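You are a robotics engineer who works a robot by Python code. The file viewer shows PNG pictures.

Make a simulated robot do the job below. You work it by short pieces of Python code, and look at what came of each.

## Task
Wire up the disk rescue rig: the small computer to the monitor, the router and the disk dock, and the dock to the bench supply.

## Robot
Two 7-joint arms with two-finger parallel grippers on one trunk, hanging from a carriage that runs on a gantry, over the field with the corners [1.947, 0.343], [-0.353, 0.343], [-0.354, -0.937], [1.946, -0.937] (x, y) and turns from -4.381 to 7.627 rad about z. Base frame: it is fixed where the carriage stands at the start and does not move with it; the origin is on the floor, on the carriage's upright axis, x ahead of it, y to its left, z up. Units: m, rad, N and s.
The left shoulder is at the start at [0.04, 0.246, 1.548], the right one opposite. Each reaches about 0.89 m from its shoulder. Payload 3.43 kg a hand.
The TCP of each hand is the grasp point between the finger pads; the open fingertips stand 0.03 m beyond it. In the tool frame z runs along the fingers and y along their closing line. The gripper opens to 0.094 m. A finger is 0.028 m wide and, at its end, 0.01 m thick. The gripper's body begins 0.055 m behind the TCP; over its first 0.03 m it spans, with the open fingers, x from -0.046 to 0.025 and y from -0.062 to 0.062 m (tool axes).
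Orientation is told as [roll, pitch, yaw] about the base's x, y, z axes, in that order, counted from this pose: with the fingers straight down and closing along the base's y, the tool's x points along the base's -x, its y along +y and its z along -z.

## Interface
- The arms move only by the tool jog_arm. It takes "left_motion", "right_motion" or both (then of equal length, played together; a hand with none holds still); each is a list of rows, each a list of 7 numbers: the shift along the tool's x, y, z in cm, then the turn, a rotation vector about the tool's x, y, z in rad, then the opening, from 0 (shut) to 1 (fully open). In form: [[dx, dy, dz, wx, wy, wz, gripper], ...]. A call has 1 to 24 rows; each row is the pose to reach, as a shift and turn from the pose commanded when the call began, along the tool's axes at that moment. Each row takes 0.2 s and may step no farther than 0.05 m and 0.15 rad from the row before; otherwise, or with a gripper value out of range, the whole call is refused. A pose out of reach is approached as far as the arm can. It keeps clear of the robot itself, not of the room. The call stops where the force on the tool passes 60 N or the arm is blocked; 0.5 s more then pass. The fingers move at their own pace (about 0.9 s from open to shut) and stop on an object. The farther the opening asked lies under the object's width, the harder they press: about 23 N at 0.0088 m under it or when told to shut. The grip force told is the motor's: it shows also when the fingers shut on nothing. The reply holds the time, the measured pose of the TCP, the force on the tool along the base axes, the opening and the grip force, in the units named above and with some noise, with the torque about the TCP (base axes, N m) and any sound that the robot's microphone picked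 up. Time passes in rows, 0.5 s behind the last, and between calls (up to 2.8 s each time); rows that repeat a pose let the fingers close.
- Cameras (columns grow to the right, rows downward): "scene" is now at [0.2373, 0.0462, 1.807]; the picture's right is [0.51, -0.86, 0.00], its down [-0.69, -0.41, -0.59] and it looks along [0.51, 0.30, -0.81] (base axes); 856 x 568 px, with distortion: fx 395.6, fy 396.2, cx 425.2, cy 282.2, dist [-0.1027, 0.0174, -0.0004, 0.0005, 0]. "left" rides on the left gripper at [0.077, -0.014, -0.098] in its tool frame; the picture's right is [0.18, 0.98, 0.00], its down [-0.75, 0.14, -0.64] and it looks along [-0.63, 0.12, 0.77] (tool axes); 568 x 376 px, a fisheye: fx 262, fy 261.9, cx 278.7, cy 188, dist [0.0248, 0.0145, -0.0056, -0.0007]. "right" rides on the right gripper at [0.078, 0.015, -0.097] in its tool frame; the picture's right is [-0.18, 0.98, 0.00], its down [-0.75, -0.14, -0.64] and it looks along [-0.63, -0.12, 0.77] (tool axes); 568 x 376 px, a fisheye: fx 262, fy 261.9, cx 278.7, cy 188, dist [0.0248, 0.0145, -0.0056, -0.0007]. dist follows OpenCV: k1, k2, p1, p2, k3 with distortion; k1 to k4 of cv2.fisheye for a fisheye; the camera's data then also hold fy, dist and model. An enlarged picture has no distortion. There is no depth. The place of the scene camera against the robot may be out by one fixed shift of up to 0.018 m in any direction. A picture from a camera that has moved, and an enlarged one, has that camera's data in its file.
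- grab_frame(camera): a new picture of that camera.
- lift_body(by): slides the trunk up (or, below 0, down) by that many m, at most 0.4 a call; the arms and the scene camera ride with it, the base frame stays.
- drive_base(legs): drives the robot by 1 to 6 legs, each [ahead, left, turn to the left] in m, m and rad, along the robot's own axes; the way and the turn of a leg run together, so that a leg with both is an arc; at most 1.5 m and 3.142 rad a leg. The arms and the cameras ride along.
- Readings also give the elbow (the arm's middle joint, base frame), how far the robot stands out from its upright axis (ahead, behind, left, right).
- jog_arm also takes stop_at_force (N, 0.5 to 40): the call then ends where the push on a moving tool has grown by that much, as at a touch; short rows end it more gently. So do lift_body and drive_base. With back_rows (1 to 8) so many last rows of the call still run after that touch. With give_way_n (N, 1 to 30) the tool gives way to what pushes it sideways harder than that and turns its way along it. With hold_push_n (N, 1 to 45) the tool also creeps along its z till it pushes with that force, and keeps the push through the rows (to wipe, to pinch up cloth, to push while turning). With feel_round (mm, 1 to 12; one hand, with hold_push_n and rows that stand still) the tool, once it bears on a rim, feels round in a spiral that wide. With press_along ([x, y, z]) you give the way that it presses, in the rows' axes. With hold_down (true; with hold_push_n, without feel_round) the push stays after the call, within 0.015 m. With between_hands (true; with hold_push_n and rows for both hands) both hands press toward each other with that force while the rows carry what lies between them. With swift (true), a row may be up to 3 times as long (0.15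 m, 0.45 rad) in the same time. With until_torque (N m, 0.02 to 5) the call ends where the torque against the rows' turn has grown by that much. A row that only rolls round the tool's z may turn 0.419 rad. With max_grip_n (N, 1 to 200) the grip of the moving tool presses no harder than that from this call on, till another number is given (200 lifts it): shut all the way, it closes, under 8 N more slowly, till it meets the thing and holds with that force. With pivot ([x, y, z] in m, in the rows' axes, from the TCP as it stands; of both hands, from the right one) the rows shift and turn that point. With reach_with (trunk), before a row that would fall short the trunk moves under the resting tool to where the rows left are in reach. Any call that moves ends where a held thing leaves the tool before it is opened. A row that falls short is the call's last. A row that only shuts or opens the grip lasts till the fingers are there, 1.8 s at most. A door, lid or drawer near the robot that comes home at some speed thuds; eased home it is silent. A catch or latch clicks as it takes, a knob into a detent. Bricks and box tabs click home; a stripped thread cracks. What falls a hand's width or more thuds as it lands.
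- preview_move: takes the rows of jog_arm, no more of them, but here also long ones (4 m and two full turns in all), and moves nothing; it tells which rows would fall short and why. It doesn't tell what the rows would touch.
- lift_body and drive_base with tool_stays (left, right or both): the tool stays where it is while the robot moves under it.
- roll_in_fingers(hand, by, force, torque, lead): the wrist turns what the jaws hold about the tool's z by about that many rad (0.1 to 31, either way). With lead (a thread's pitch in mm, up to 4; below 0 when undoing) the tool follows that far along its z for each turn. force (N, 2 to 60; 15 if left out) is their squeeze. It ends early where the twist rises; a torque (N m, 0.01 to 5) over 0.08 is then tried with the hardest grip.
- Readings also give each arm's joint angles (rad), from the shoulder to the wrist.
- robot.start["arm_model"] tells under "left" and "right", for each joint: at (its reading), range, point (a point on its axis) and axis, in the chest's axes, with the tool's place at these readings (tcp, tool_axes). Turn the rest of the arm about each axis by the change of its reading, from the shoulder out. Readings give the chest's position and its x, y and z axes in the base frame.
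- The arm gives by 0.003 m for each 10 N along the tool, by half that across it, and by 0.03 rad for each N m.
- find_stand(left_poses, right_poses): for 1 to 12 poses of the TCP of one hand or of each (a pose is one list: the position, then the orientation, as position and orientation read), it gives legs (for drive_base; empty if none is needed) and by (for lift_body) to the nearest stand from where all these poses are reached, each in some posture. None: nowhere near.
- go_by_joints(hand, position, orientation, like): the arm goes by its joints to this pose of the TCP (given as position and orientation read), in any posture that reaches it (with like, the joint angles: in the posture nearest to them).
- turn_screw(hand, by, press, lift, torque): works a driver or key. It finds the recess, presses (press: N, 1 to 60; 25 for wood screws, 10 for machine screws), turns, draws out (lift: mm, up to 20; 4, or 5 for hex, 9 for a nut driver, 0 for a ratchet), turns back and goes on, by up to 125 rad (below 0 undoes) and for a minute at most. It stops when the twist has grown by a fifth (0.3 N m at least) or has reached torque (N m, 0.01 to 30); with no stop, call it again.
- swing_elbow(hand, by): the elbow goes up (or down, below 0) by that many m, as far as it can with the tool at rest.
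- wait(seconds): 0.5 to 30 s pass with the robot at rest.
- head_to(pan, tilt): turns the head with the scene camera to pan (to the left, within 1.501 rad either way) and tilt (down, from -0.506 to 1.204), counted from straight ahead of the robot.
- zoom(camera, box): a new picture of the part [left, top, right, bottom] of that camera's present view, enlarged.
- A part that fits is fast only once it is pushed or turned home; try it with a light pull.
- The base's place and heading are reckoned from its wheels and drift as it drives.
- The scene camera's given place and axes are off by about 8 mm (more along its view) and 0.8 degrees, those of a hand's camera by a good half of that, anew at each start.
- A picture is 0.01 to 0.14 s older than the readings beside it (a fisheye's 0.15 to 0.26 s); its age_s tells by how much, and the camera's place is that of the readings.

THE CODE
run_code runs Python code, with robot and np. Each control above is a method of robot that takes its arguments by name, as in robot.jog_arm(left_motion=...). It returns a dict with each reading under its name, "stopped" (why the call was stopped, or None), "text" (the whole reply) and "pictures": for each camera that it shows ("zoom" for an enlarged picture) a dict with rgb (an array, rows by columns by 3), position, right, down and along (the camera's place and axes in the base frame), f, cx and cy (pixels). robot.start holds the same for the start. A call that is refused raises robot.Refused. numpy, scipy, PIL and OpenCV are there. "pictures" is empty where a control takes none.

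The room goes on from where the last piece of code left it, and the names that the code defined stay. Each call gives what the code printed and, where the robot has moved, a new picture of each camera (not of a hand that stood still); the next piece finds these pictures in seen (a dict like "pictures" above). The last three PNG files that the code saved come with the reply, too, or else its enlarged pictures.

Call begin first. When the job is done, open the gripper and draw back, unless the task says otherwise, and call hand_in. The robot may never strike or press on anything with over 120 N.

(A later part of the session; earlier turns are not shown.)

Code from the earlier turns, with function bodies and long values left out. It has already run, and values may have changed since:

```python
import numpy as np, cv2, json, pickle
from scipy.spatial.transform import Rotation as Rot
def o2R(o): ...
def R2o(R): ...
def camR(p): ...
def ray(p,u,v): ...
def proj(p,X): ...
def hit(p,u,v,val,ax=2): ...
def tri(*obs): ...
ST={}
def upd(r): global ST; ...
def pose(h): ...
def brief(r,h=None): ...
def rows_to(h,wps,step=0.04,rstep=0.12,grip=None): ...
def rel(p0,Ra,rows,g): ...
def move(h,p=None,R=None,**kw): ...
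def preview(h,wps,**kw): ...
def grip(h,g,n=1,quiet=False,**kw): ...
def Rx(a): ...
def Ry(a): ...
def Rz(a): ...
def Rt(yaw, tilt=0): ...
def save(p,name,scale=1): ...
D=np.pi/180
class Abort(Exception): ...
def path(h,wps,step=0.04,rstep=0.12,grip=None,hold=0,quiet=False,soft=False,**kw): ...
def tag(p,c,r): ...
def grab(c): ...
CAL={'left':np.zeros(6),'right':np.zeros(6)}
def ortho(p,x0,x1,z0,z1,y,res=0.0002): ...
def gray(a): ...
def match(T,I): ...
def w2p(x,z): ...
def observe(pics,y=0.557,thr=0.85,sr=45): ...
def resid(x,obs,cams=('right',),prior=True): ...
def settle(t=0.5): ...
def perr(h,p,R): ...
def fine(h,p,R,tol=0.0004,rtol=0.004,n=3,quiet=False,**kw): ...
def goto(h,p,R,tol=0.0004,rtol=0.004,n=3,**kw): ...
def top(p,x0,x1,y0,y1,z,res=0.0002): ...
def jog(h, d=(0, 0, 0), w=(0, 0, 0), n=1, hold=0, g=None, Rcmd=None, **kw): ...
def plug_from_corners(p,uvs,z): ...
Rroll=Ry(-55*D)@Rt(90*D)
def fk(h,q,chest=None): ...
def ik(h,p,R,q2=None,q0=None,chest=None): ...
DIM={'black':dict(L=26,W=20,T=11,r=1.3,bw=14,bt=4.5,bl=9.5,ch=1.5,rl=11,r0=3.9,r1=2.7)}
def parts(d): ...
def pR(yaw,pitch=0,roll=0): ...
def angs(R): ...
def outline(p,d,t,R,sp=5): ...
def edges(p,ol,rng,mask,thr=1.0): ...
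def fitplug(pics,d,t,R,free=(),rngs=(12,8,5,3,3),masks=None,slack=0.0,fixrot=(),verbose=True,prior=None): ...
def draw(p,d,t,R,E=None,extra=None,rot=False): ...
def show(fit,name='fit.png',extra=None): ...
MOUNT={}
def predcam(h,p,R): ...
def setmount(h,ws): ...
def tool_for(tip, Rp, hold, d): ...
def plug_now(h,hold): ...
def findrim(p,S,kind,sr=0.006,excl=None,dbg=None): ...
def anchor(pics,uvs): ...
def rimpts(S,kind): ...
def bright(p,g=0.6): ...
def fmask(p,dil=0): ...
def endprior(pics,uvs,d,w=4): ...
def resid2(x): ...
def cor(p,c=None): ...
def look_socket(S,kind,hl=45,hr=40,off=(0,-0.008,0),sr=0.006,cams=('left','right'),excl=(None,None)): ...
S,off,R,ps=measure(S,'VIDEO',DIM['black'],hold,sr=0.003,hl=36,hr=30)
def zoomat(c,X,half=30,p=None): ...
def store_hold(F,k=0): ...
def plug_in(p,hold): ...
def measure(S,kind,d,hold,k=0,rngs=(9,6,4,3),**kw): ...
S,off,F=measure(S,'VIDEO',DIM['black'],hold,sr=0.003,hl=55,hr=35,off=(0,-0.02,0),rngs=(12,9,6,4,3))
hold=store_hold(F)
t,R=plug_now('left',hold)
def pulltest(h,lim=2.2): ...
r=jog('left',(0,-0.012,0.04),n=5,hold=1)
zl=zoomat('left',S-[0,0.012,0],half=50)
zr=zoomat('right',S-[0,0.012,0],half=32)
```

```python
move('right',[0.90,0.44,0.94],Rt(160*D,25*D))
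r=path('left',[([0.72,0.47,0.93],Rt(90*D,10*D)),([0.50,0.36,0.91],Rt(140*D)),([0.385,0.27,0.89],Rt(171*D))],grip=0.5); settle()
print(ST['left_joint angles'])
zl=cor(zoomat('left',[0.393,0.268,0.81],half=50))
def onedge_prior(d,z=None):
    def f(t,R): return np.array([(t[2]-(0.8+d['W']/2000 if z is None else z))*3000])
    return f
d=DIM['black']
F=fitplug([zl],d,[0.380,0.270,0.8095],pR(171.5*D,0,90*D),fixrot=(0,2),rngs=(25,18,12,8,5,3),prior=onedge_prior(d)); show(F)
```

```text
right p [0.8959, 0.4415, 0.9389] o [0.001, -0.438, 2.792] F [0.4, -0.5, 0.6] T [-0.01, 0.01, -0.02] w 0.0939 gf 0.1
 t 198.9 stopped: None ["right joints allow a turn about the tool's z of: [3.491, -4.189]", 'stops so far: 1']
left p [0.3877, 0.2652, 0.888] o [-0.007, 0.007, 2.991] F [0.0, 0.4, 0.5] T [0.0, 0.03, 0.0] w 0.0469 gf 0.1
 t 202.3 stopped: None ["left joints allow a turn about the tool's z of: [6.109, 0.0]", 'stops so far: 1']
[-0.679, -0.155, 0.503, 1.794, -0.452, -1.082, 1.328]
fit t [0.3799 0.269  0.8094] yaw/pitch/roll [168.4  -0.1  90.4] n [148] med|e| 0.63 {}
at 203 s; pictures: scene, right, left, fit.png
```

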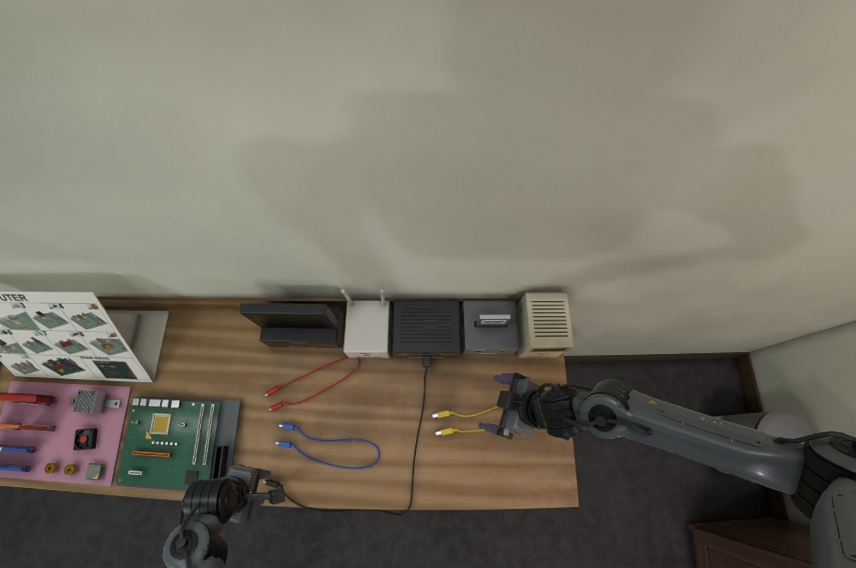

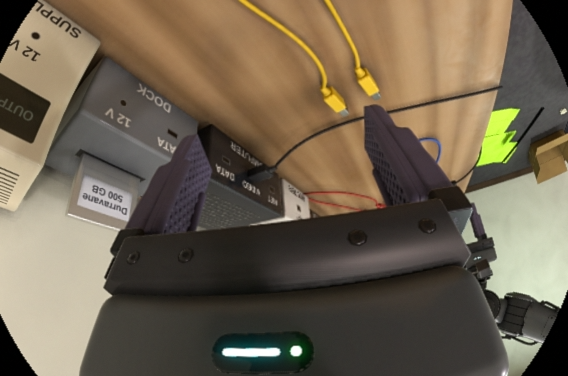

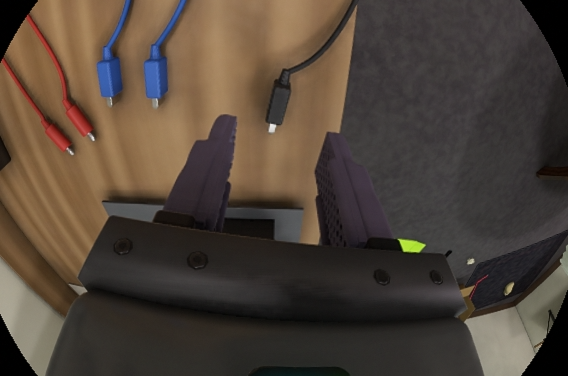

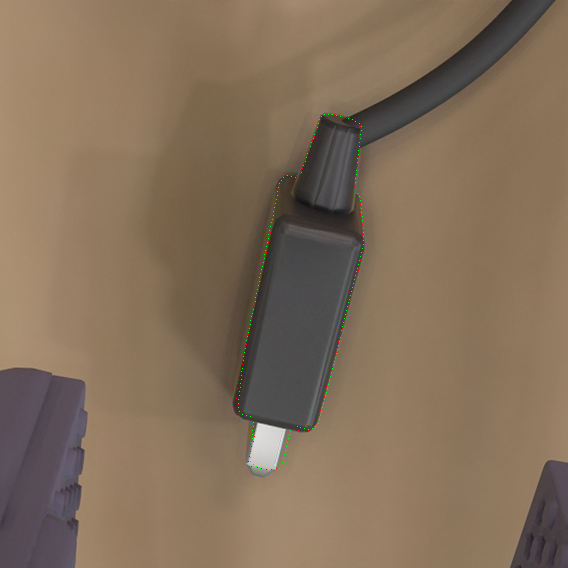

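```python
def pick_edge(h,t,R,d,zt=0.8395,op=0.29):
    yaw=np.arctan2(R[1,0],R[0,0]); c=t-R[:,0]*d['L']/2000
    goto(h,[c[0],c[1],0.865],Rt(yaw),grip=op,n=1,hold=2)
    goto(h,[c[0],c[1],zt],Rt(yaw),n=1,step=0.01)
    r=grip(h,0.0,n=2)
    if abs(r[h+'_width']-d['T']/1000)>0.002: raise Abort('width')
    r=jog(h,(0,0,0.05),n=4,hold=1); brief(r,h)
def lay_flat(h,xy,yaw,sgn,d,phi=55,op=None,back=0.028):
    # sgn=+1: hand leans to the left of the plug's heading
    fw=np.array([np.cos(yaw),np.sin(yaw),0]); left=np.array([-fw[1],fw[0],0])
    Rr=Rot.from_rotvec(-fw*sgn*phi*D).as_matrix()@Rt(yaw)
    move(h,[xy[0],xy[1],0.875],Rr,rstep=0.08,hold=1)
    goto(h,[xy[0],xy[1],0.842],Rr,n=1,step=0.01)
    r=jog(h,(0,0,-0.02),n=17,stop_at_force=2.5); brief(r,h)
    if not r['stopped']: raise Abort('no touch')
    r=jog(h,(0,0,0.001),hold=1); brief(r,h)
    grip(h,op or (d['T']+5)/94,n=3)
    r=jog(h,left*sgn*back+[0,0,0.001],n=8,hold=1); brief(r,h)
    r=jog(h,left*sgn*0.005+[0,0,0.03],n=3); 
    return Rr
pick_edge('left',F[0],pR(169.5*D),d)
r=path('left',[([0.48,0.34,0.90],Rt(135*D)),([0.59,0.435,0.89],Rt(90*D))],step=0.025,rstep=0.1,hold=1)
print(ST['left_joint angles'])
preview('left',[([0.59,0.435,0.875],Rroll),([0.59,0.435,0.83],Rroll),([0.555,0.435,0.835],Rroll)])
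```

```text
left p [0.3918, 0.2681, 0.8659] o [-0.003, -0.004, 2.959] F [0.9, -0.2, -0.9] T [0.02, 0.03, -0.01] w 0.0267 gf 0.0
 t 205.0 stopped: None ['stops so far: 1']
left p [0.3923, 0.2675, 0.8383] o [-0.001, -0.004, 2.955] F [0.5, -0.6, -0.2] T [0.04, -0.02, 0.02] w 0.0267 gf 0.0
 t 207.8 stopped: None ['stops so far: 1']
left p [0.3923, 0.2674, 0.8382] o [-0.001, -0.003, 2.955] F [0.1, -0.9, -0.5] T [0.0, 0.03, 0.02] w 0.0108 gf 23.0
 t 208.7 stopped: None ["left joints allow a turn about the tool's z of: [6.283, -0.349]", 'stops so far: 1']
left p [0.3915, 0.2657, 0.8923] o [-0.001, -0.004, 2.955] F [1.1, -0.6, -0.6] T [0.01, -0.01, -0.02] w 0.0108 gf 23.3
 t 209.9 stopped: None ["left joints allow a turn about the tool's z of: [6.109, 0.0]", 'stops so far: 1']
left p [0.5899, 0.4372, 0.8879] o [0.002, 0.0, 1.571] F [-0.3, 1.2, 0.0] T [0.02, 0.01, -0.01] w 0.0108 gf 23.2
 t 213.3 stopped: None ["left joints allow a turn about the tool's z of: [5.934, -2.269]", 'stops so far: 1']
[-0.215, 0.22, -0.419, 1.574, -0.365, -1.269, 0.803]
every row is in reach
at 213 s; pictures: scene, left
```

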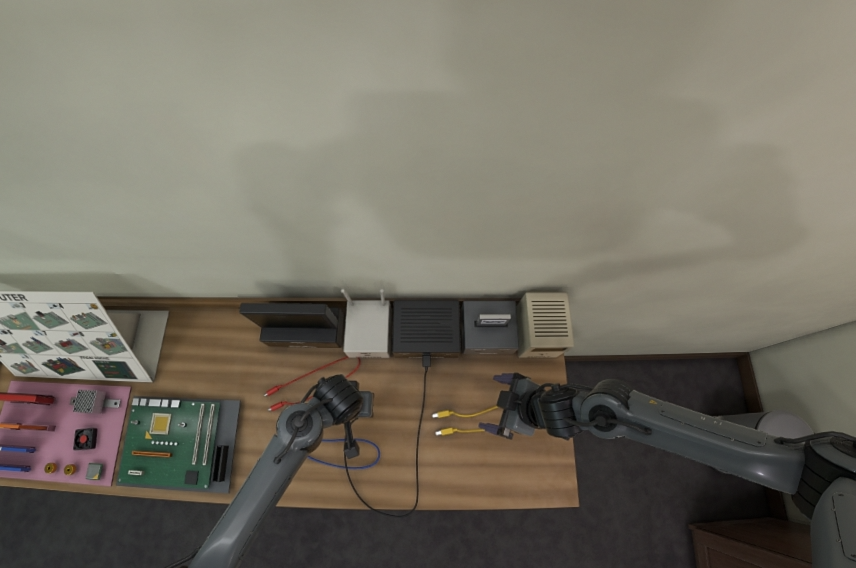

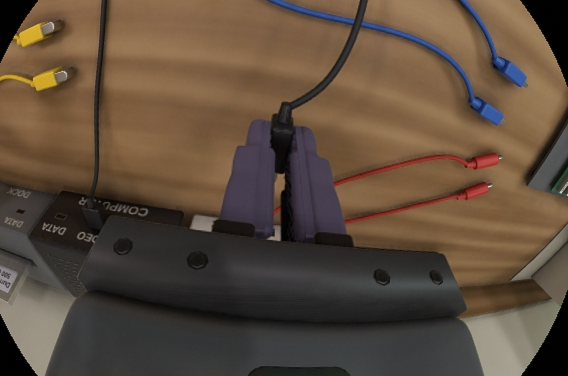

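```python
Rr=lay_flat('left',[0.59,0.435],90*D,+1,d); print(Rr[:,2])
r=move('left',[0.605,0.44,0.895],Rt(90*D),rstep=0.1,grip=0.6,hold=2); settle()
X=[0.612,0.437,0.806]
zl=cor(zoomat('left',X,half=45))
preview('right',[([0.76,0.44,0.89],Rt(175*D,25*D))])
r=move('right',[0.76,0.44,0.89],Rt(175*D,25*D)); settle()
zr=cor(zoomat('right',X,half=36)); save(np.hstack([bright(zl),bright(zr)]),'b.png')
```

```text
left p [0.5895, 0.433, 0.8725] o [-0.961, 0.002, 1.572] F [0.2, -0.6, -0.5] T [-0.01, 0.0, 0.03] w 0.0108 gf 22.8
 t 216.4 stopped: None ["left joints allow a turn about the tool's z of: [5.411, -2.793]", 'stops so far: 1']
left p [0.5912, 0.4353, 0.8409] o [-0.961, 0.001, 1.574] F [-0.3, -0.4, -0.4] T [0.0, 0.01, 0.05] w 0.0108 gf 23.1
 t 219.4 stopped: None ['stops so far: 1']
left p [0.5929, 0.4349, 0.8306] o [-0.961, 0.001, 1.574] F [-0.6, 0.8, 0.4] T [-0.03, -0.05, -0.01] w 0.0108 gf 23.3
 t 221.9 stopped: stopped in row 10 (left hand): the force on the tool changed by as much as was asked; the commanded pose now lies on the row's line, as far along as the tool got ["left joints allow a turn about the tool's z of: [5.585, -3.316]", 'stops so far: 1', "stopped in row 10 (left hand): the force on the tool changed by as much as was asked; the commanded pose now lies on the row's line, as far along as the tool got"]
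left p [0.5916, 0.4365, 0.831] o [-0.957, 0.002, 1.573] F [0.4, 0.1, 0.2] T [0.03, 0.01, 0.0] w 0.0108 gf 23.1
 t 222.4 stopped: None ["left joints allow a turn about the tool's z of: [5.585, -3.316]", 'stops so far: 1']
left p [0.5925, 0.4363, 0.8325] o [-0.962, -0.006, 1.573] F [0.6, -0.3, 3.4] T [-0.04, -0.08, -0.02] w 0.0155 gf 0.0
 t 223.6 stopped: None ["left joints allow a turn about the tool's z of: [5.585, -3.316]", 'stops so far: 1']
left p [0.5644, 0.4347, 0.8329] o [-0.958, -0.007, 1.573] F [0.8, -0.6, 0.2] T [0.01, -0.01, -0.03] w 0.0161 gf 0.0
 t 226.6 stopped: None ["left joints allow a turn about the tool's z of: [3.142, -3.491]", 'stops so far: 1']
[ 0.8192 -0.     -0.5736]
left p [0.6045, 0.4402, 0.8951] o [0.001, 0.001, 1.569] F [0.7, -0.9, 0.4] T [0.01, -0.04, 0.0] w 0.0559 gf 0.0
 t 230.1 stopped: None ["left joints allow a turn about the tool's z of: [5.934, -2.618]", 'stops so far: 1']
every row is in reach
right p [0.7604, 0.4415, 0.8874] o [0.003, -0.431, 3.05] F [0.6, -0.1, -1.1] T [-0.03, 0.04, -0.02] w 0.0939 gf 0.0
 t 231.9 stopped: None ["right joints allow a turn about the tool's z of: [4.014, -4.189]", 'stops so far: 1']
at 232 s; pictures: scene, right, left, b.png
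```

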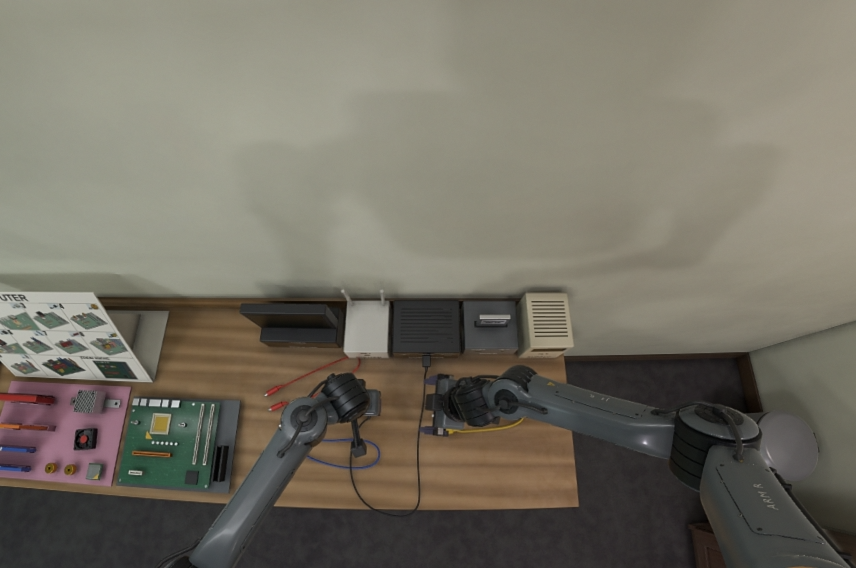

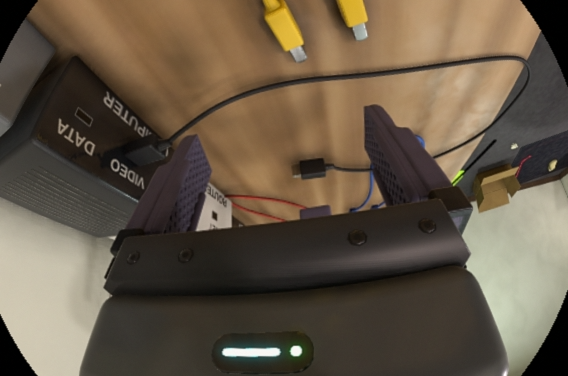

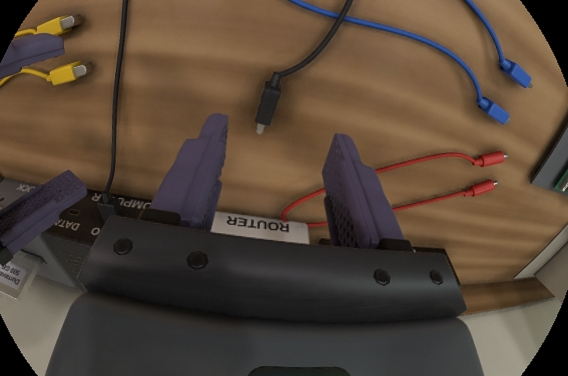

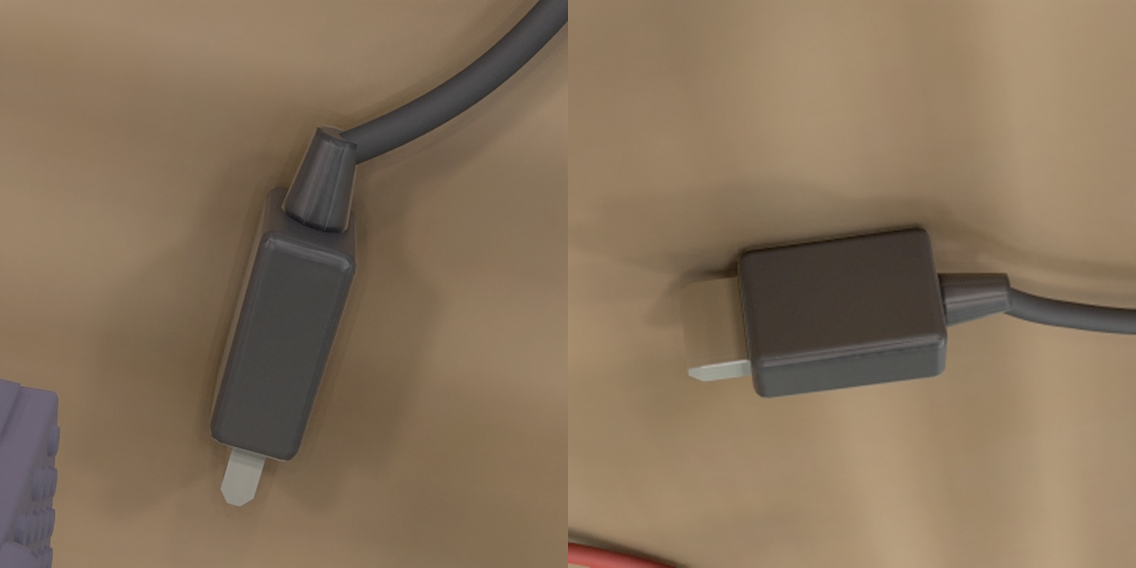

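```python
F=fitplug([zl,zr],d,[0.611,0.451,0.8095],pR(85*D,0,90*D),rngs=(30,20,12,8,5,3),slack=0.0007,free=('bl','L')); show(F)
Pk=F[:2]
move('left',[0.50,0.42,0.97],Rt(90*D,5*D))
move('right',[0.78,0.43,0.96],Rt(120*D,10*D))
r=upd(robot.drive_base(legs=[[0.0,0.13,0]])); brief(r); print(ST['chest position'],ST['robot x, y, heading'])
RrollR=Ry(55*D)@Rt(90*D)
preview('right',[([0.61,0.44,0.89],Rt(85*D)),([0.61,0.44,0.84],Rt(85*D)),([0.565,0.435,0.875],RrollR),([0.565,0.435,0.83],RrollR),([0.6,0.435,0.835],RrollR)])
```

```text
fit t [0.6143 0.4508 0.8122] yaw/pitch/roll [83.  -0.4 91.2] n [172, 163] med|e| 0.45 {'bl': np.float64(9.4), 'L': np.float64(26.82)} [[0.1, 0.3, -0.0], [-5.6, -0.3, 0.0]]
left p [0.5031, 0.4237, 0.9669] o [-0.002, -0.082, 1.567] F [0.7, 0.1, -0.1] T [0.02, -0.01, 0.02] w 0.0559 gf 0.1
 t 233.6 stopped: None ["left joints allow a turn about the tool's z of: [5.236, -3.316]", 'stops so far: 1']
right p [0.7803, 0.4273, 0.9625] o [-0.001, -0.183, 2.101] F [-0.6, 0.6, 0.3] T [-0.03, -0.04, 0.0] w 0.0939 gf 0.0
 t 235.9 stopped: None ["right joints allow a turn about the tool's z of: [3.84, -5.76]", 'stops so far: 1']
left p [0.3713, 0.4235, 0.967] o [0.002, -0.082, 1.566] F [0.3, 0.0, -0.1] T [-0.03, 0.0, -0.02] w 0.0559 gf 0.0
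right p [0.6509, 0.4275, 0.9628] o [0.0, -0.182, 2.091] F [0.7, -0.7, -0.7] T [0.01, -0.01, 0.01] w 0.0939 gf 0.1
 t 237.4 stopped: None ['stops so far: 1']
[0.611, 0.1484, 1.5419] [0.6105, 0.1475, 1.577]
every row is in reach
at 237 s; pictures: scene, right, left, fit.png
```

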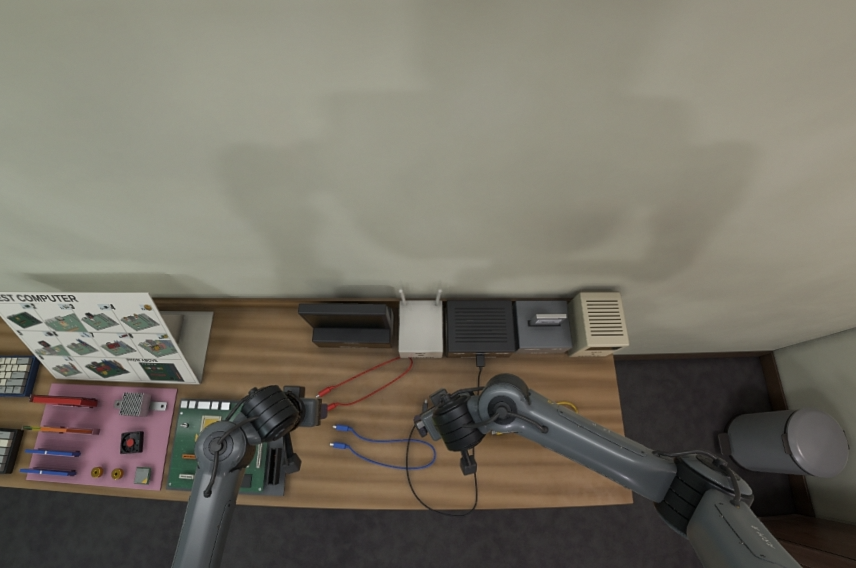

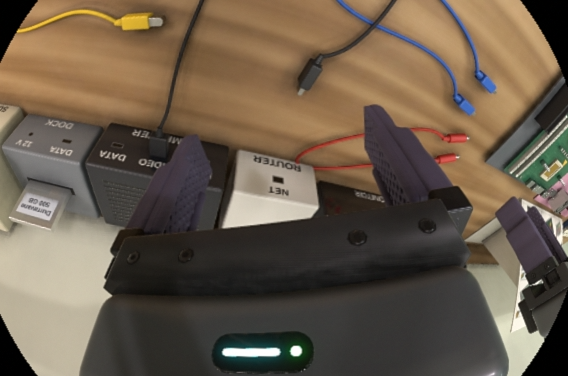

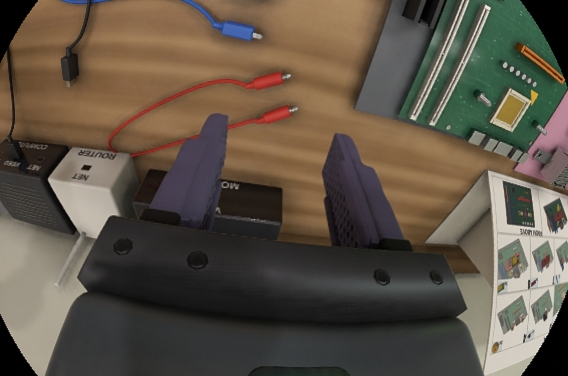

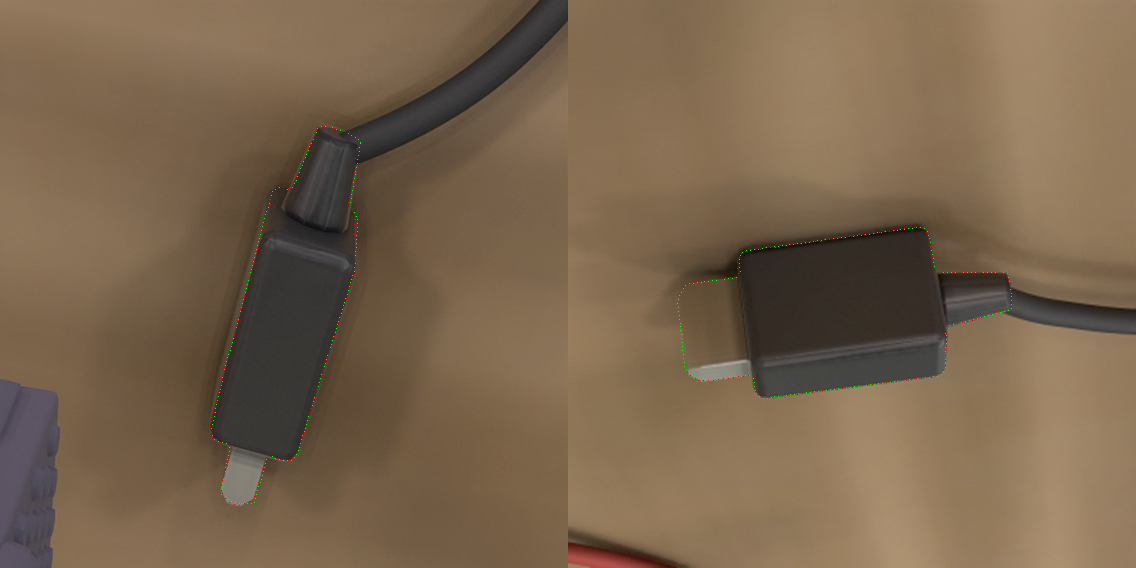

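```python
F=fitplug([zl,zr],d,Pk[0],Pk[1],rngs=(20,12,8,5,3,3),slack=0.0001,free=('bl','L','W','T','rl','bw','r0','r1'))
move('right',[0.612,0.44,0.89],Rt(85*D),grip=0.6); settle()
z=cor(zoomat('right',[0.613,0.438,0.81],half=48))
F1=fitplug([z],F[2],F[0],pR(83*D,0,90*D),fixrot=(0,2),rngs=(25,18,12,8,5,3),prior=onedge_prior(F[2])); show(F1)
```

```text
fit t [0.6143 0.4519 0.8091] yaw/pitch/roll [82.9 -0.3 91.1] n [168, 162] med|e| 0.16 {'bl': np.float64(9.38), 'L': np.float64(27.37), 'W': np.float64(19.25), 'T': np.float64(11.69), 'rl': np.float64(10.07), 'bw': np.float64(14.12), 'r0': np.float64(4.0), 'r1': np.float64(2.57)} [[0.0, -0.1, 0.0], [-0.0, 0.1, -0.0]]
right p [0.6116, 0.4378, 0.8905] o [-0.003, 0.003, 1.484] F [0.2, 0.2, 0.5] T [-0.01, -0.02, 0.02] w 0.0562 gf 0.0
 t 239.2 stopped: None ["right joints allow a turn about the tool's z of: [2.793, -6.283]", 'stops so far: 1']
fit t [0.6156 0.4519 0.8082] yaw/pitch/roll [82.3  0.  88.4] n [159] med|e| 0.42 {}
at 240 s; pictures: scene, right, fit.png
```

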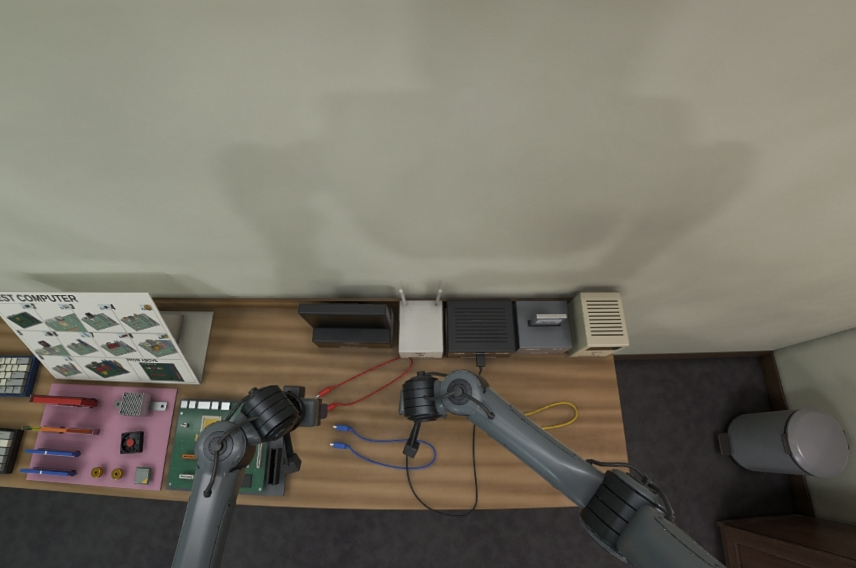

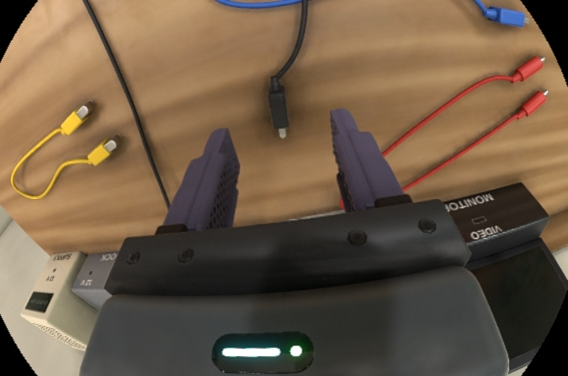

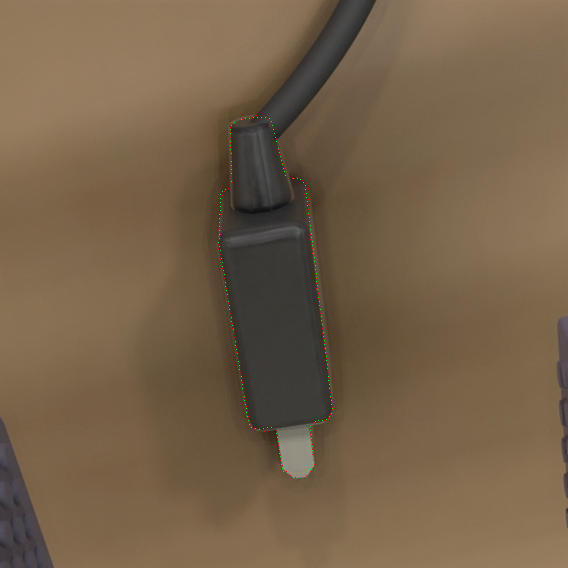

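```python
DIM['black']={k:float(v) for k,v in F[2].items()}; d=DIM['black']
pick_edge('right',F1[0],F1[1],d,zt=0.839)
move('right',[0.57,0.435,0.885],Rt(90*D),step=0.02)
Rr=lay_flat('right',[0.565,0.435],90*D,-1,d); print(Rr[:,2])
settle()
zr=cor(zoomat('right',[0.545,0.435,0.806],half=50)); zl=cor(zoomat('left',[0.545,0.435,0.806],half=36)); save(np.hstack([bright(zl),bright(zr)]),'b.png')
```

```text
right p [0.6124, 0.4387, 0.8652] o [0.003, -0.002, 1.44] F [0.4, -0.1, 0.1] T [0.01, 0.01, -0.02] w 0.0271 gf 0.1
 t 242.0 stopped: None ['stops so far: 1']
right p [0.613, 0.439, 0.8376] o [-0.006, 0.008, 1.431] F [-0.2, 0.1, 0.3] T [0.01, 0.0, -0.04] w 0.0271 gf 0.0
 t 244.5 stopped: None ['stops so far: 1']
right p [0.6126, 0.4379, 0.8384] o [-0.006, 0.008, 1.431] F [-1.4, 0.0, 0.0] T [0.01, -0.04, 0.0] w 0.0109 gf 23.4
 t 245.7 stopped: None ["right joints allow a turn about the tool's z of: [2.443, -6.109]", 'stops so far: 1']
right p [0.6138, 0.4381, 0.8865] o [-0.006, 0.008, 1.431] F [-0.1, -0.3, 0.6] T [0.0, 0.0, 0.0] w 0.0109 gf 23.2
 t 247.0 stopped: None ["right joints allow a turn about the tool's z of: [2.793, -6.283]", 'stops so far: 1']
right p [0.5686, 0.4368, 0.8854] o [-0.001, 0.001, 1.569] F [-1.6, 0.8, -0.8] T [-0.02, 0.02, -0.01] w 0.0109 gf 22.8
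 t 248.1 stopped: None ["right joints allow a turn about the tool's z of: [2.618, -6.109]", 'stops so far: 1']
right p [0.5672, 0.4345, 0.8747] o [0.966, -0.001, 1.571] F [0.0, -1.0, -1.1] T [-0.04, -0.02, 0.0] w 0.0109 gf 23.7
 t 251.1 stopped: None ["right joints allow a turn about the tool's z of: [2.269, -5.585]", 'stops so far: 1']
right p [0.5644, 0.4355, 0.8405] o [0.956, -0.003, 1.572] F [0.1, -0.1, 0.3] T [-0.01, -0.01, 0.01] w 0.0109 gf 22.7
 t 253.6 stopped: None ['stops so far: 1']
right p [0.5653, 0.4358, 0.8303] o [0.956, -0.002, 1.572] F [0.2, -0.2, 0.4] T [0.02, -0.04, 0.01] w 0.0109 gf 22.8
 t 256.4 stopped: stopped in row 11 (right hand): the force on the tool changed by as much as was asked; the commanded pose now lies on the row's line, as far along as the tool got ["right joints allow a turn about the tool's z of: [2.618, -5.76]", 'stops so far: 1', "stopped in row 11 (right hand): the force on the tool changed by as much as was asked; the commanded pose now lies on the row's line, as far along as the tool got"]
right p [0.5644, 0.4352, 0.8319] o [0.956, -0.003, 1.57] F [0.4, -0.8, 0.3] T [0.01, 0.02, -0.01] w 0.0109 gf 23.4
 t 256.9 stopped: None ["right joints allow a turn about the tool's z of: [2.618, -5.76]", 'stops so far: 1']
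right p [0.5645, 0.4363, 0.8324] o [0.961, 0.001, 1.572] F [0.0, 0.2, 4.0] T [-0.06, 0.05, 0.05] w 0.0165 gf 0.1
 t 258.0 stopped: None ["right joints allow a turn about the tool's z of: [2.618, -5.76]", 'stops so far: 1']
right p [0.5933, 0.4353, 0.8327] o [0.961, 0.001, 1.572] F [-0.4, 0.0, 1.1] T [-0.02, 0.06, 0.01] w 0.0168 gf 0.1
 t 259.9 stopped: None ["right joints allow a turn about the tool's z of: [2.793, -5.585]", 'stops so far: 1']
[-0.8192  0.     -0.5736]
at 261 s; pictures: scene, right, b.png
```

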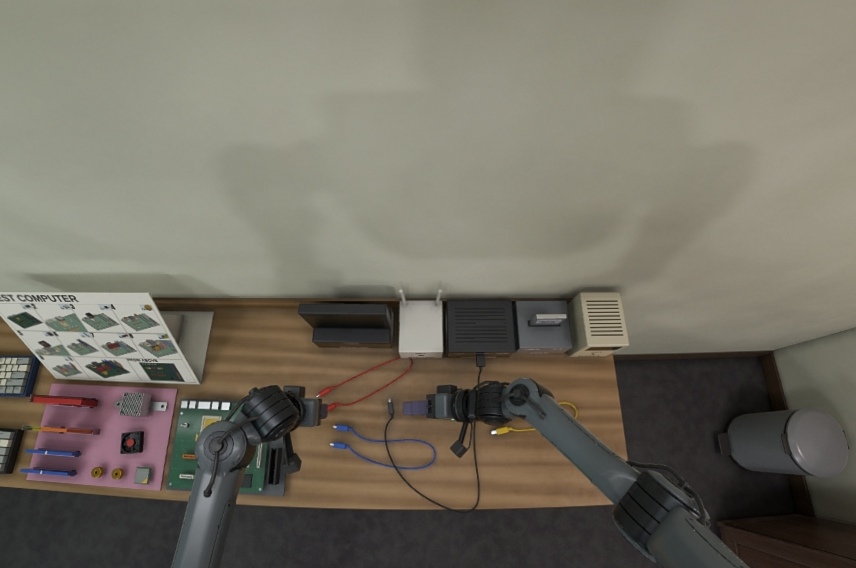

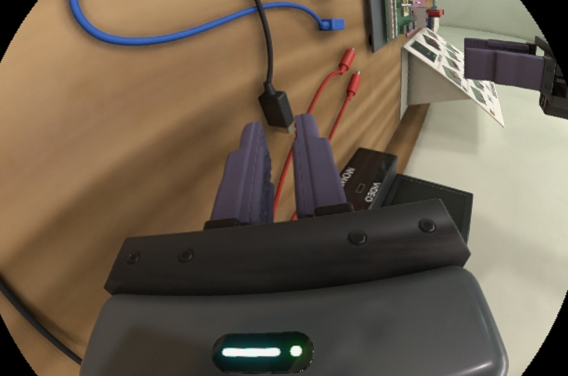

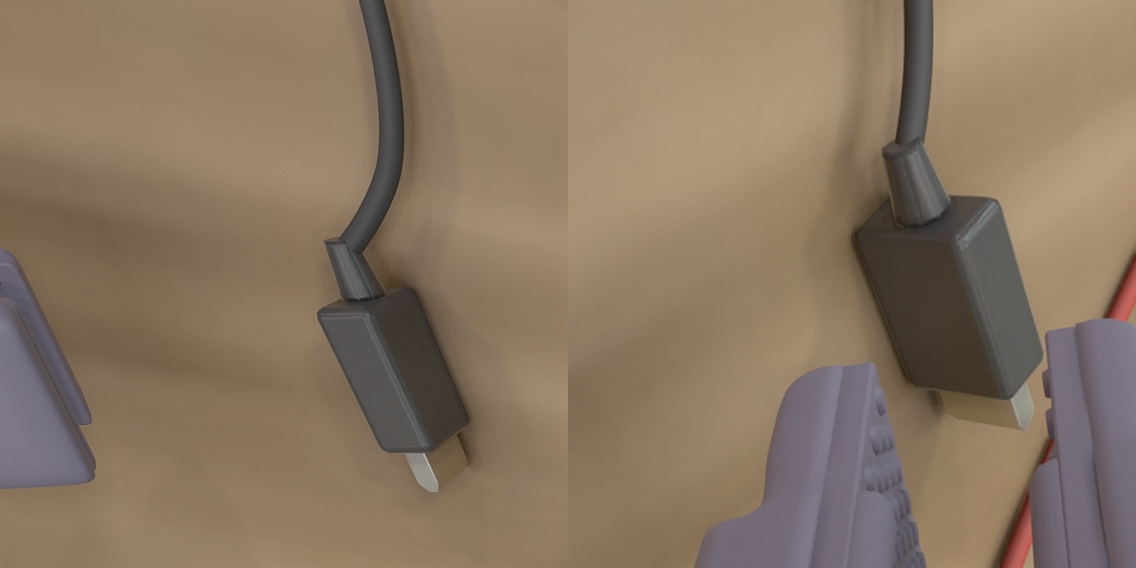

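```python
move('right',[0.60,0.44,0.90],Rt(100*D),rstep=0.1,grip=0.6)
a,b=ps  # pictures at the computer, 7 mm before the socket
T=a['tR']; tp=a['position']-T@(MOUNT['left']['position']+CAL['left'][:3])
def to_tool(p,uv,y):
    o,dv=ray(p,*uv); o=T.T@(o-tp); dv=T.T@dv; return (o+dv*(y-o[1])/dv[1])*1000
for nm,uv,y in [('front tip',(325,130),-0.0115),('rear tip',(535,24),-0.0185),('front near step',(393,333),-0.012),('front step',(386,343),-0.016),('front up',(455,515),-0.016),('rear at edge',(563,75),-0.019)]:
    print(nm,to_tool(b,uv,y))
pts=np.array([[x,y,z] for x in(-0.014,0.014) for y in(-0.0095,-0.0195) for z in np.arange(0.03,-0.02,-0.005)])
save(draw(b,None,None,None,extra=pts@T.T+tp),'f.png')
```

```text
right p [0.602, 0.4408, 0.9009] o [0.001, 0.0, 1.75] F [0.2, 0.2, -0.2] T [-0.03, 0.01, -0.01] w 0.0563 gf 0.0
 t 263.9 stopped: None ["right joints allow a turn about the tool's z of: [3.142, -5.934]", 'stops so far: 1']
front tip [-16.0784 -11.5     31.8544]
rear tip [ 15.0227 -18.5     27.5551]
front near step [-16.939  -12.       4.8776]
front step [-16.5741 -16.       2.905 ]
front up [-16.0942 -16.     -18.6706]
rear at edge [ 15.8412 -19.      20.2872]
at 264 s; pictures: scene, right, f.png
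```

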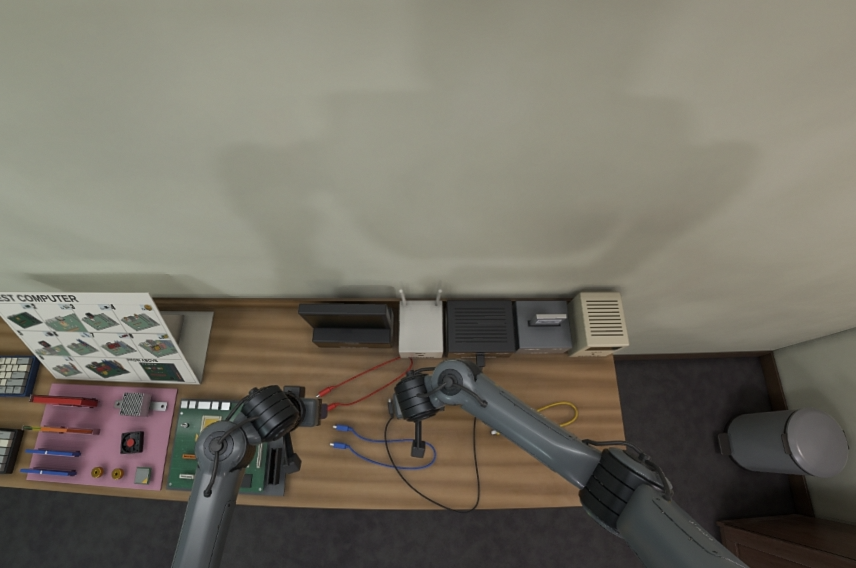

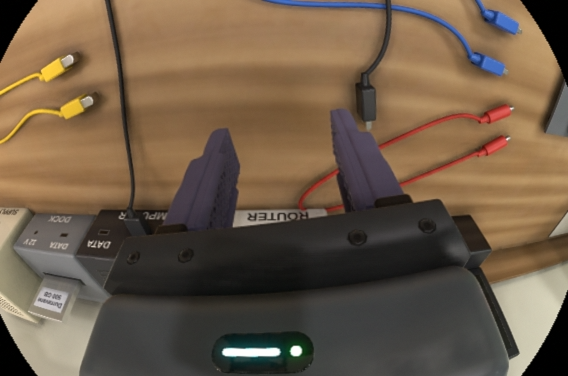

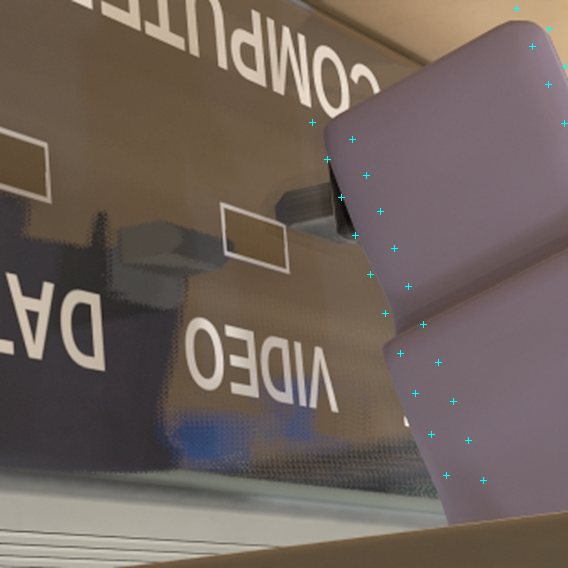

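```python
z=cor(grab('right')); c=hit(z,368,112,0.812); print(c)
move('right',[0.535,0.45,0.885],Rt(100*D)); settle()
zr=cor(zoomat('right',c,half=50)); zl=cor(zoomat('left',c,half=36))
F=fitplug([zl,zr],d,[c[0]-0.001,c[1]+0.005,0.8095],pR(98*D,0,90*D),rngs=(30,20,12,8,5,3),slack=0.0003); show(F)
```

```text
[0.5317 0.4472 0.812 ]
right p [0.5347, 0.4512, 0.8851] o [-0.001, 0.009, 1.741] F [-0.6, -0.3, 0.0] T [-0.01, 0.03, 0.01] w 0.0563 gf 0.0
 t 264.7 stopped: None ["right joints allow a turn about the tool's z of: [2.269, -5.934]", 'stops so far: 1']
fit t [0.5295 0.4539 0.8083] yaw/pitch/roll [100.1  -0.4  89.5] n [109, 168] med|e| 0.06 {} [[-0.2, 0.1, -0.1], [0.2, -1.1, 1.2]]
at 265 s; pictures: scene, right, fit.png
```

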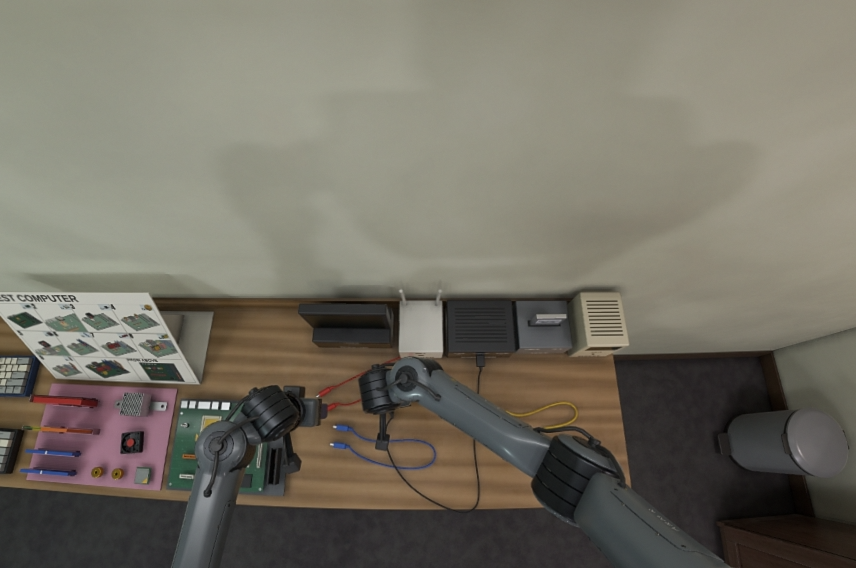

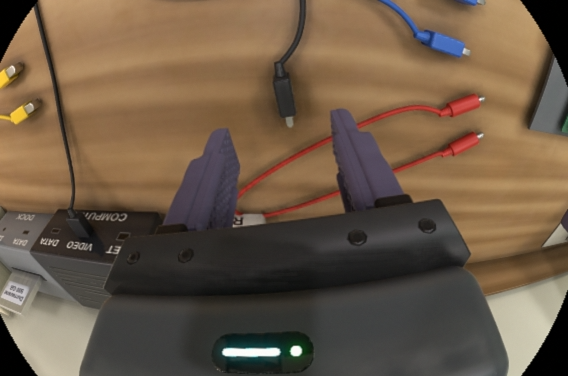

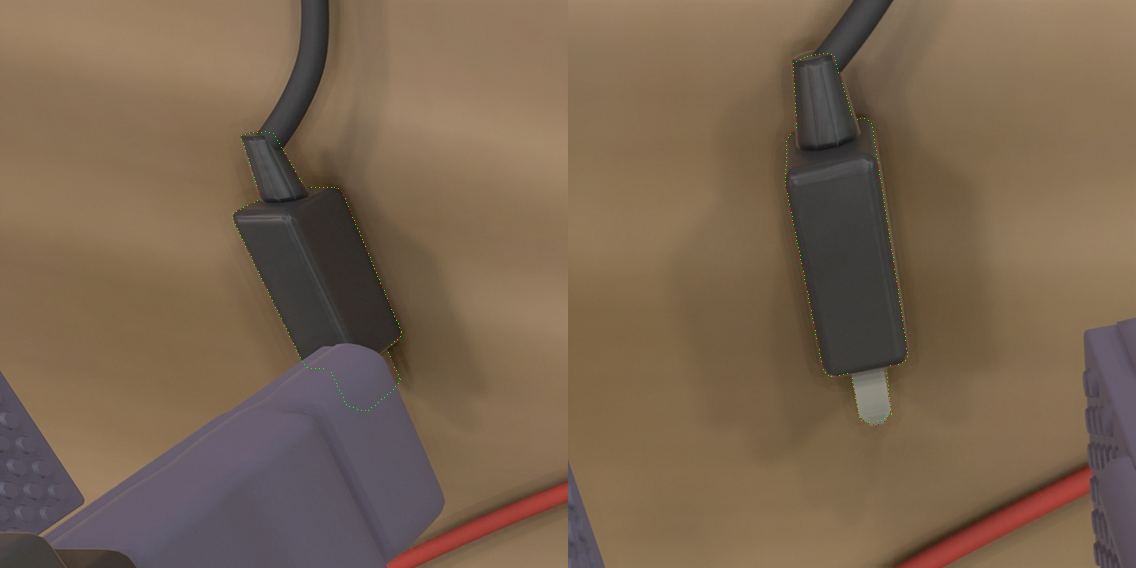

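```python
def in_tool(F,k=0):
    h_=store_hold(F,k); return h_
t,R=F[:2]; yaw=angs(R)[0]*D; g=t+0.017*np.array([np.cos(yaw),np.sin(yaw),0])
goto('right',[g[0],g[1],0.862],Rt(yaw),grip=0.24,n=1,hold=2)
goto('right',[g[0],g[1],0.836],Rt(yaw),n=1,step=0.008)
zr=cor(zoomat('right',t-R[:,0]*0.012,half=62)); zl=cor(zoomat('left',t,half=36))
F2=fitplug([zl,zr],d,t,R,rngs=(15,12,8,5,3),slack=0.0005,fixrot=(0,1,2)); show(F2)
hA=store_hold(F2,1); print(hA[0])
```

```text
right p [0.527, 0.4701, 0.8606] o [-0.008, -0.001, 1.751] F [-0.3, 0.7, 0.5] T [0.02, -0.02, 0.05] w 0.0229 gf 0.2
 t 267.5 stopped: None ['stops so far: 1']
right p [0.5259, 0.469, 0.836] o [0.003, -0.003, 1.74] F [1.3, 0.4, -0.1] T [-0.05, 0.0, -0.04] w 0.0229 gf 0.0
 t 270.5 stopped: None ['stops so far: 1']
fit t [0.5285 0.4541 0.8118] yaw/pitch/roll [99.9 -0.4 87.6] n [128, 177] med|e| 0.48 {} [[1.1, 1.4, -0.1], [-0.3, -0.2, 3.9]]
[ 0.0156 -0.0001  0.0279]
at 270 s; pictures: scene, right, fit.png
```

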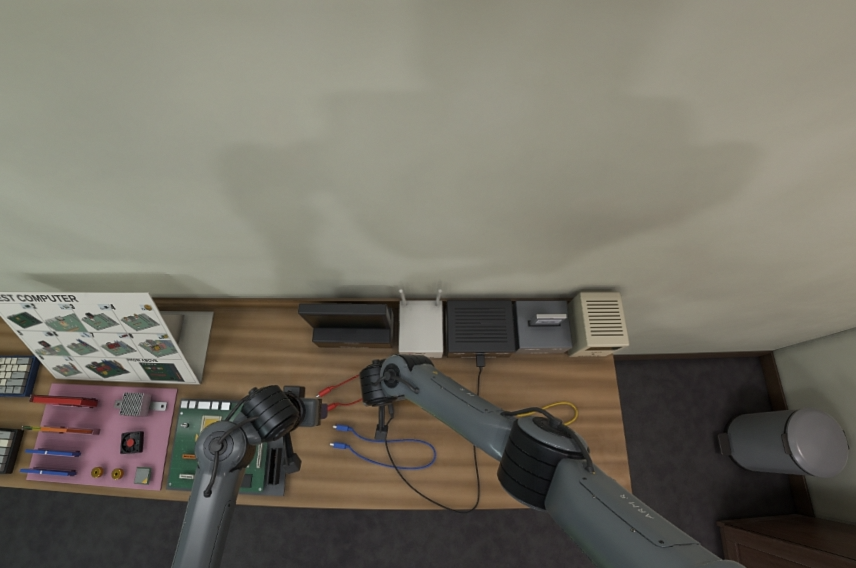

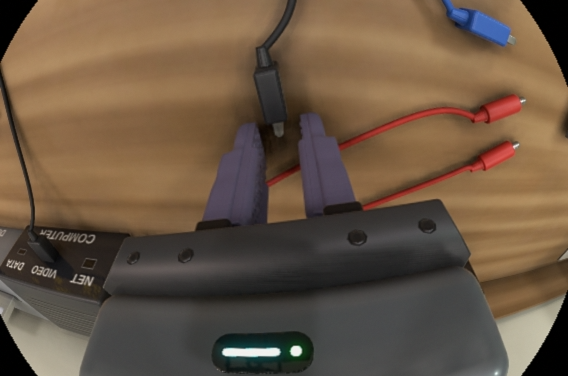

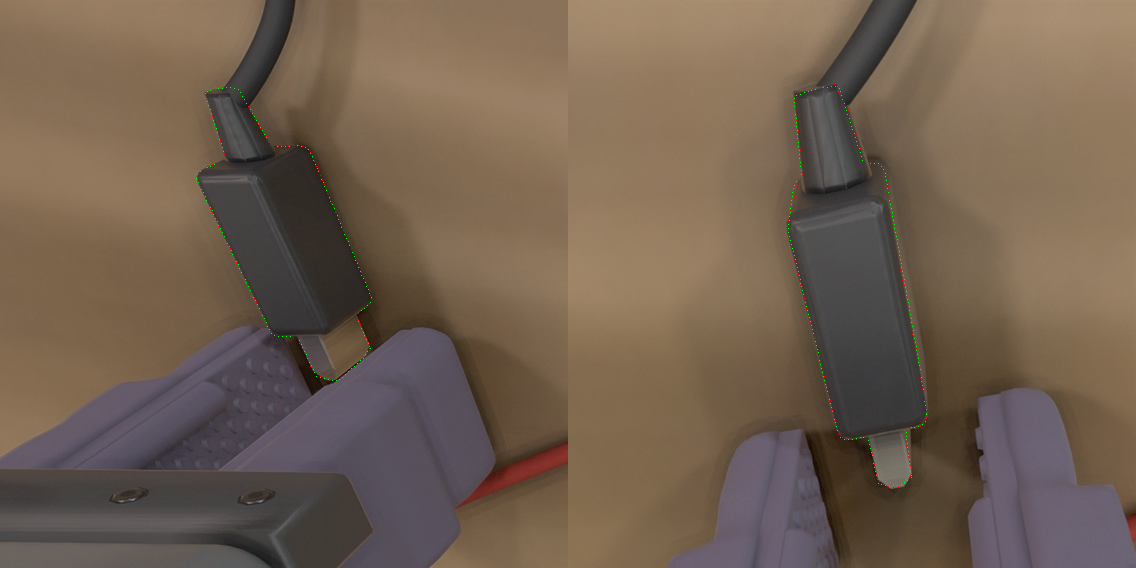

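```python
src=open('lib7.py').read()
src=src.replace("""            out.append(x*0.02)
""","""            cs=max(0.8,rng/4); out=[0.35*np.sign(o)*cs*np.sqrt(np.log1p((o/cs)**2)) for o in out]
            out.append(x*0.01)
""").replace(",loss='cauchy',f_scale=max(0.8,rng/4))",")").replace("S.ravel()/slack*0.7","S.ravel()/slack").replace("np.median(np.abs(s.fun[:n]))","np.median(np.abs(s.fun[:n]))/0.35")
keep=dict(DIM); exec(src); DIM=keep; open('lib7.py','w').write(src)
F2=fitplug([zl,zr],d,t,R,rngs=(15,12,8,5,3),slack=0.0006,fixrot=(0,2)); print(store_hold(F2,1)[0])
r=jog('right',(0,0.0006,0),hold=1)
r=grip('right',0.0,n=2)
r=jog('right',(0,0,0.04),n=4,hold=1); brief(r,'right'); settle()
pt=pose('right')[0]+pose('right')[1]@np.array([0.025,0,0.027])
zr=cor(zoomat('right',pt,half=62)); zl=cor(zoomat('left',pt,half=40)); save(np.hstack([bright(zl),bright(zr)]),'b.png')
```

```text
Traceback (most recent call last):
  File "code63", line 8, in <module>
    F2=fitplug([zl,zr],d,t,R,rngs=(15,12,8,5,3),slack=0.0006,fixrot=(0,2)); print(store_hold(F2,1)[0])
TypeError: unsupported operand type(s) for /: 'str' and 'float'
at 270 s; pictures: none, as the robot has not moved
```

```python
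src=open('lib7.py').read().replace("%np.median(np.abs(s.fun[:n]))/0.35","%(np.median(np.abs(s.fun[:n]))/0.35)")
keep=dict(DIM); exec(src); DIM=keep; open('lib7.py','w').write(src)
F2=fitplug([zl,zr],d,t,R,rngs=(15,12,8,5,3),slack=0.0006,fixrot=(0,2)); print(store_hold(F2,1)[0])
r=jog('right',(0,0.0006,0),hold=1)
r=grip('right',0.0,n=2)
r=jog('right',(0,0,0.04),n=4,hold=1); brief(r,'right'); settle()
pt=pose('right')[0]+pose('right')[1]@np.array([0.025,0,0.027])
zr=cor(zoomat('right',pt,half=62)); zl=cor(zoomat('left',pt,half=40)); save(np.hstack([bright(zl),bright(zr)]),'b.png')
```

```text
fit t [0.5287 0.4537 0.8091] yaw/pitch/roll [100.1  -0.4  89.5] n [129, 164] med|e| 0.23 {} [[-0.3, 0.1, -0.1], [0.3, -0.1, 0.1]]
[0.016  0.0004 0.0267]
right p [0.5267, 0.471, 0.8362] o [0.003, -0.003, 1.74] F [-1.0, -0.4, 0.2] T [-0.01, 0.02, -0.01] w 0.0035 gf 23.0
 t 271.9 stopped: None ["right joints allow a turn about the tool's z of: [0.0, -0.873]", 'stops so far: 1']
right p [0.5267, 0.4708, 0.8759] o [0.003, -0.003, 1.74] F [0.0, -0.4, -0.9] T [-0.01, 0.0, 0.0] w 0.0035 gf 22.7
 t 273.3 stopped: None ["right joints allow a turn about the tool's z of: [1.745, -5.934]", 'stops so far: 1']
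at 274 s; pictures: scene, right, b.png
```

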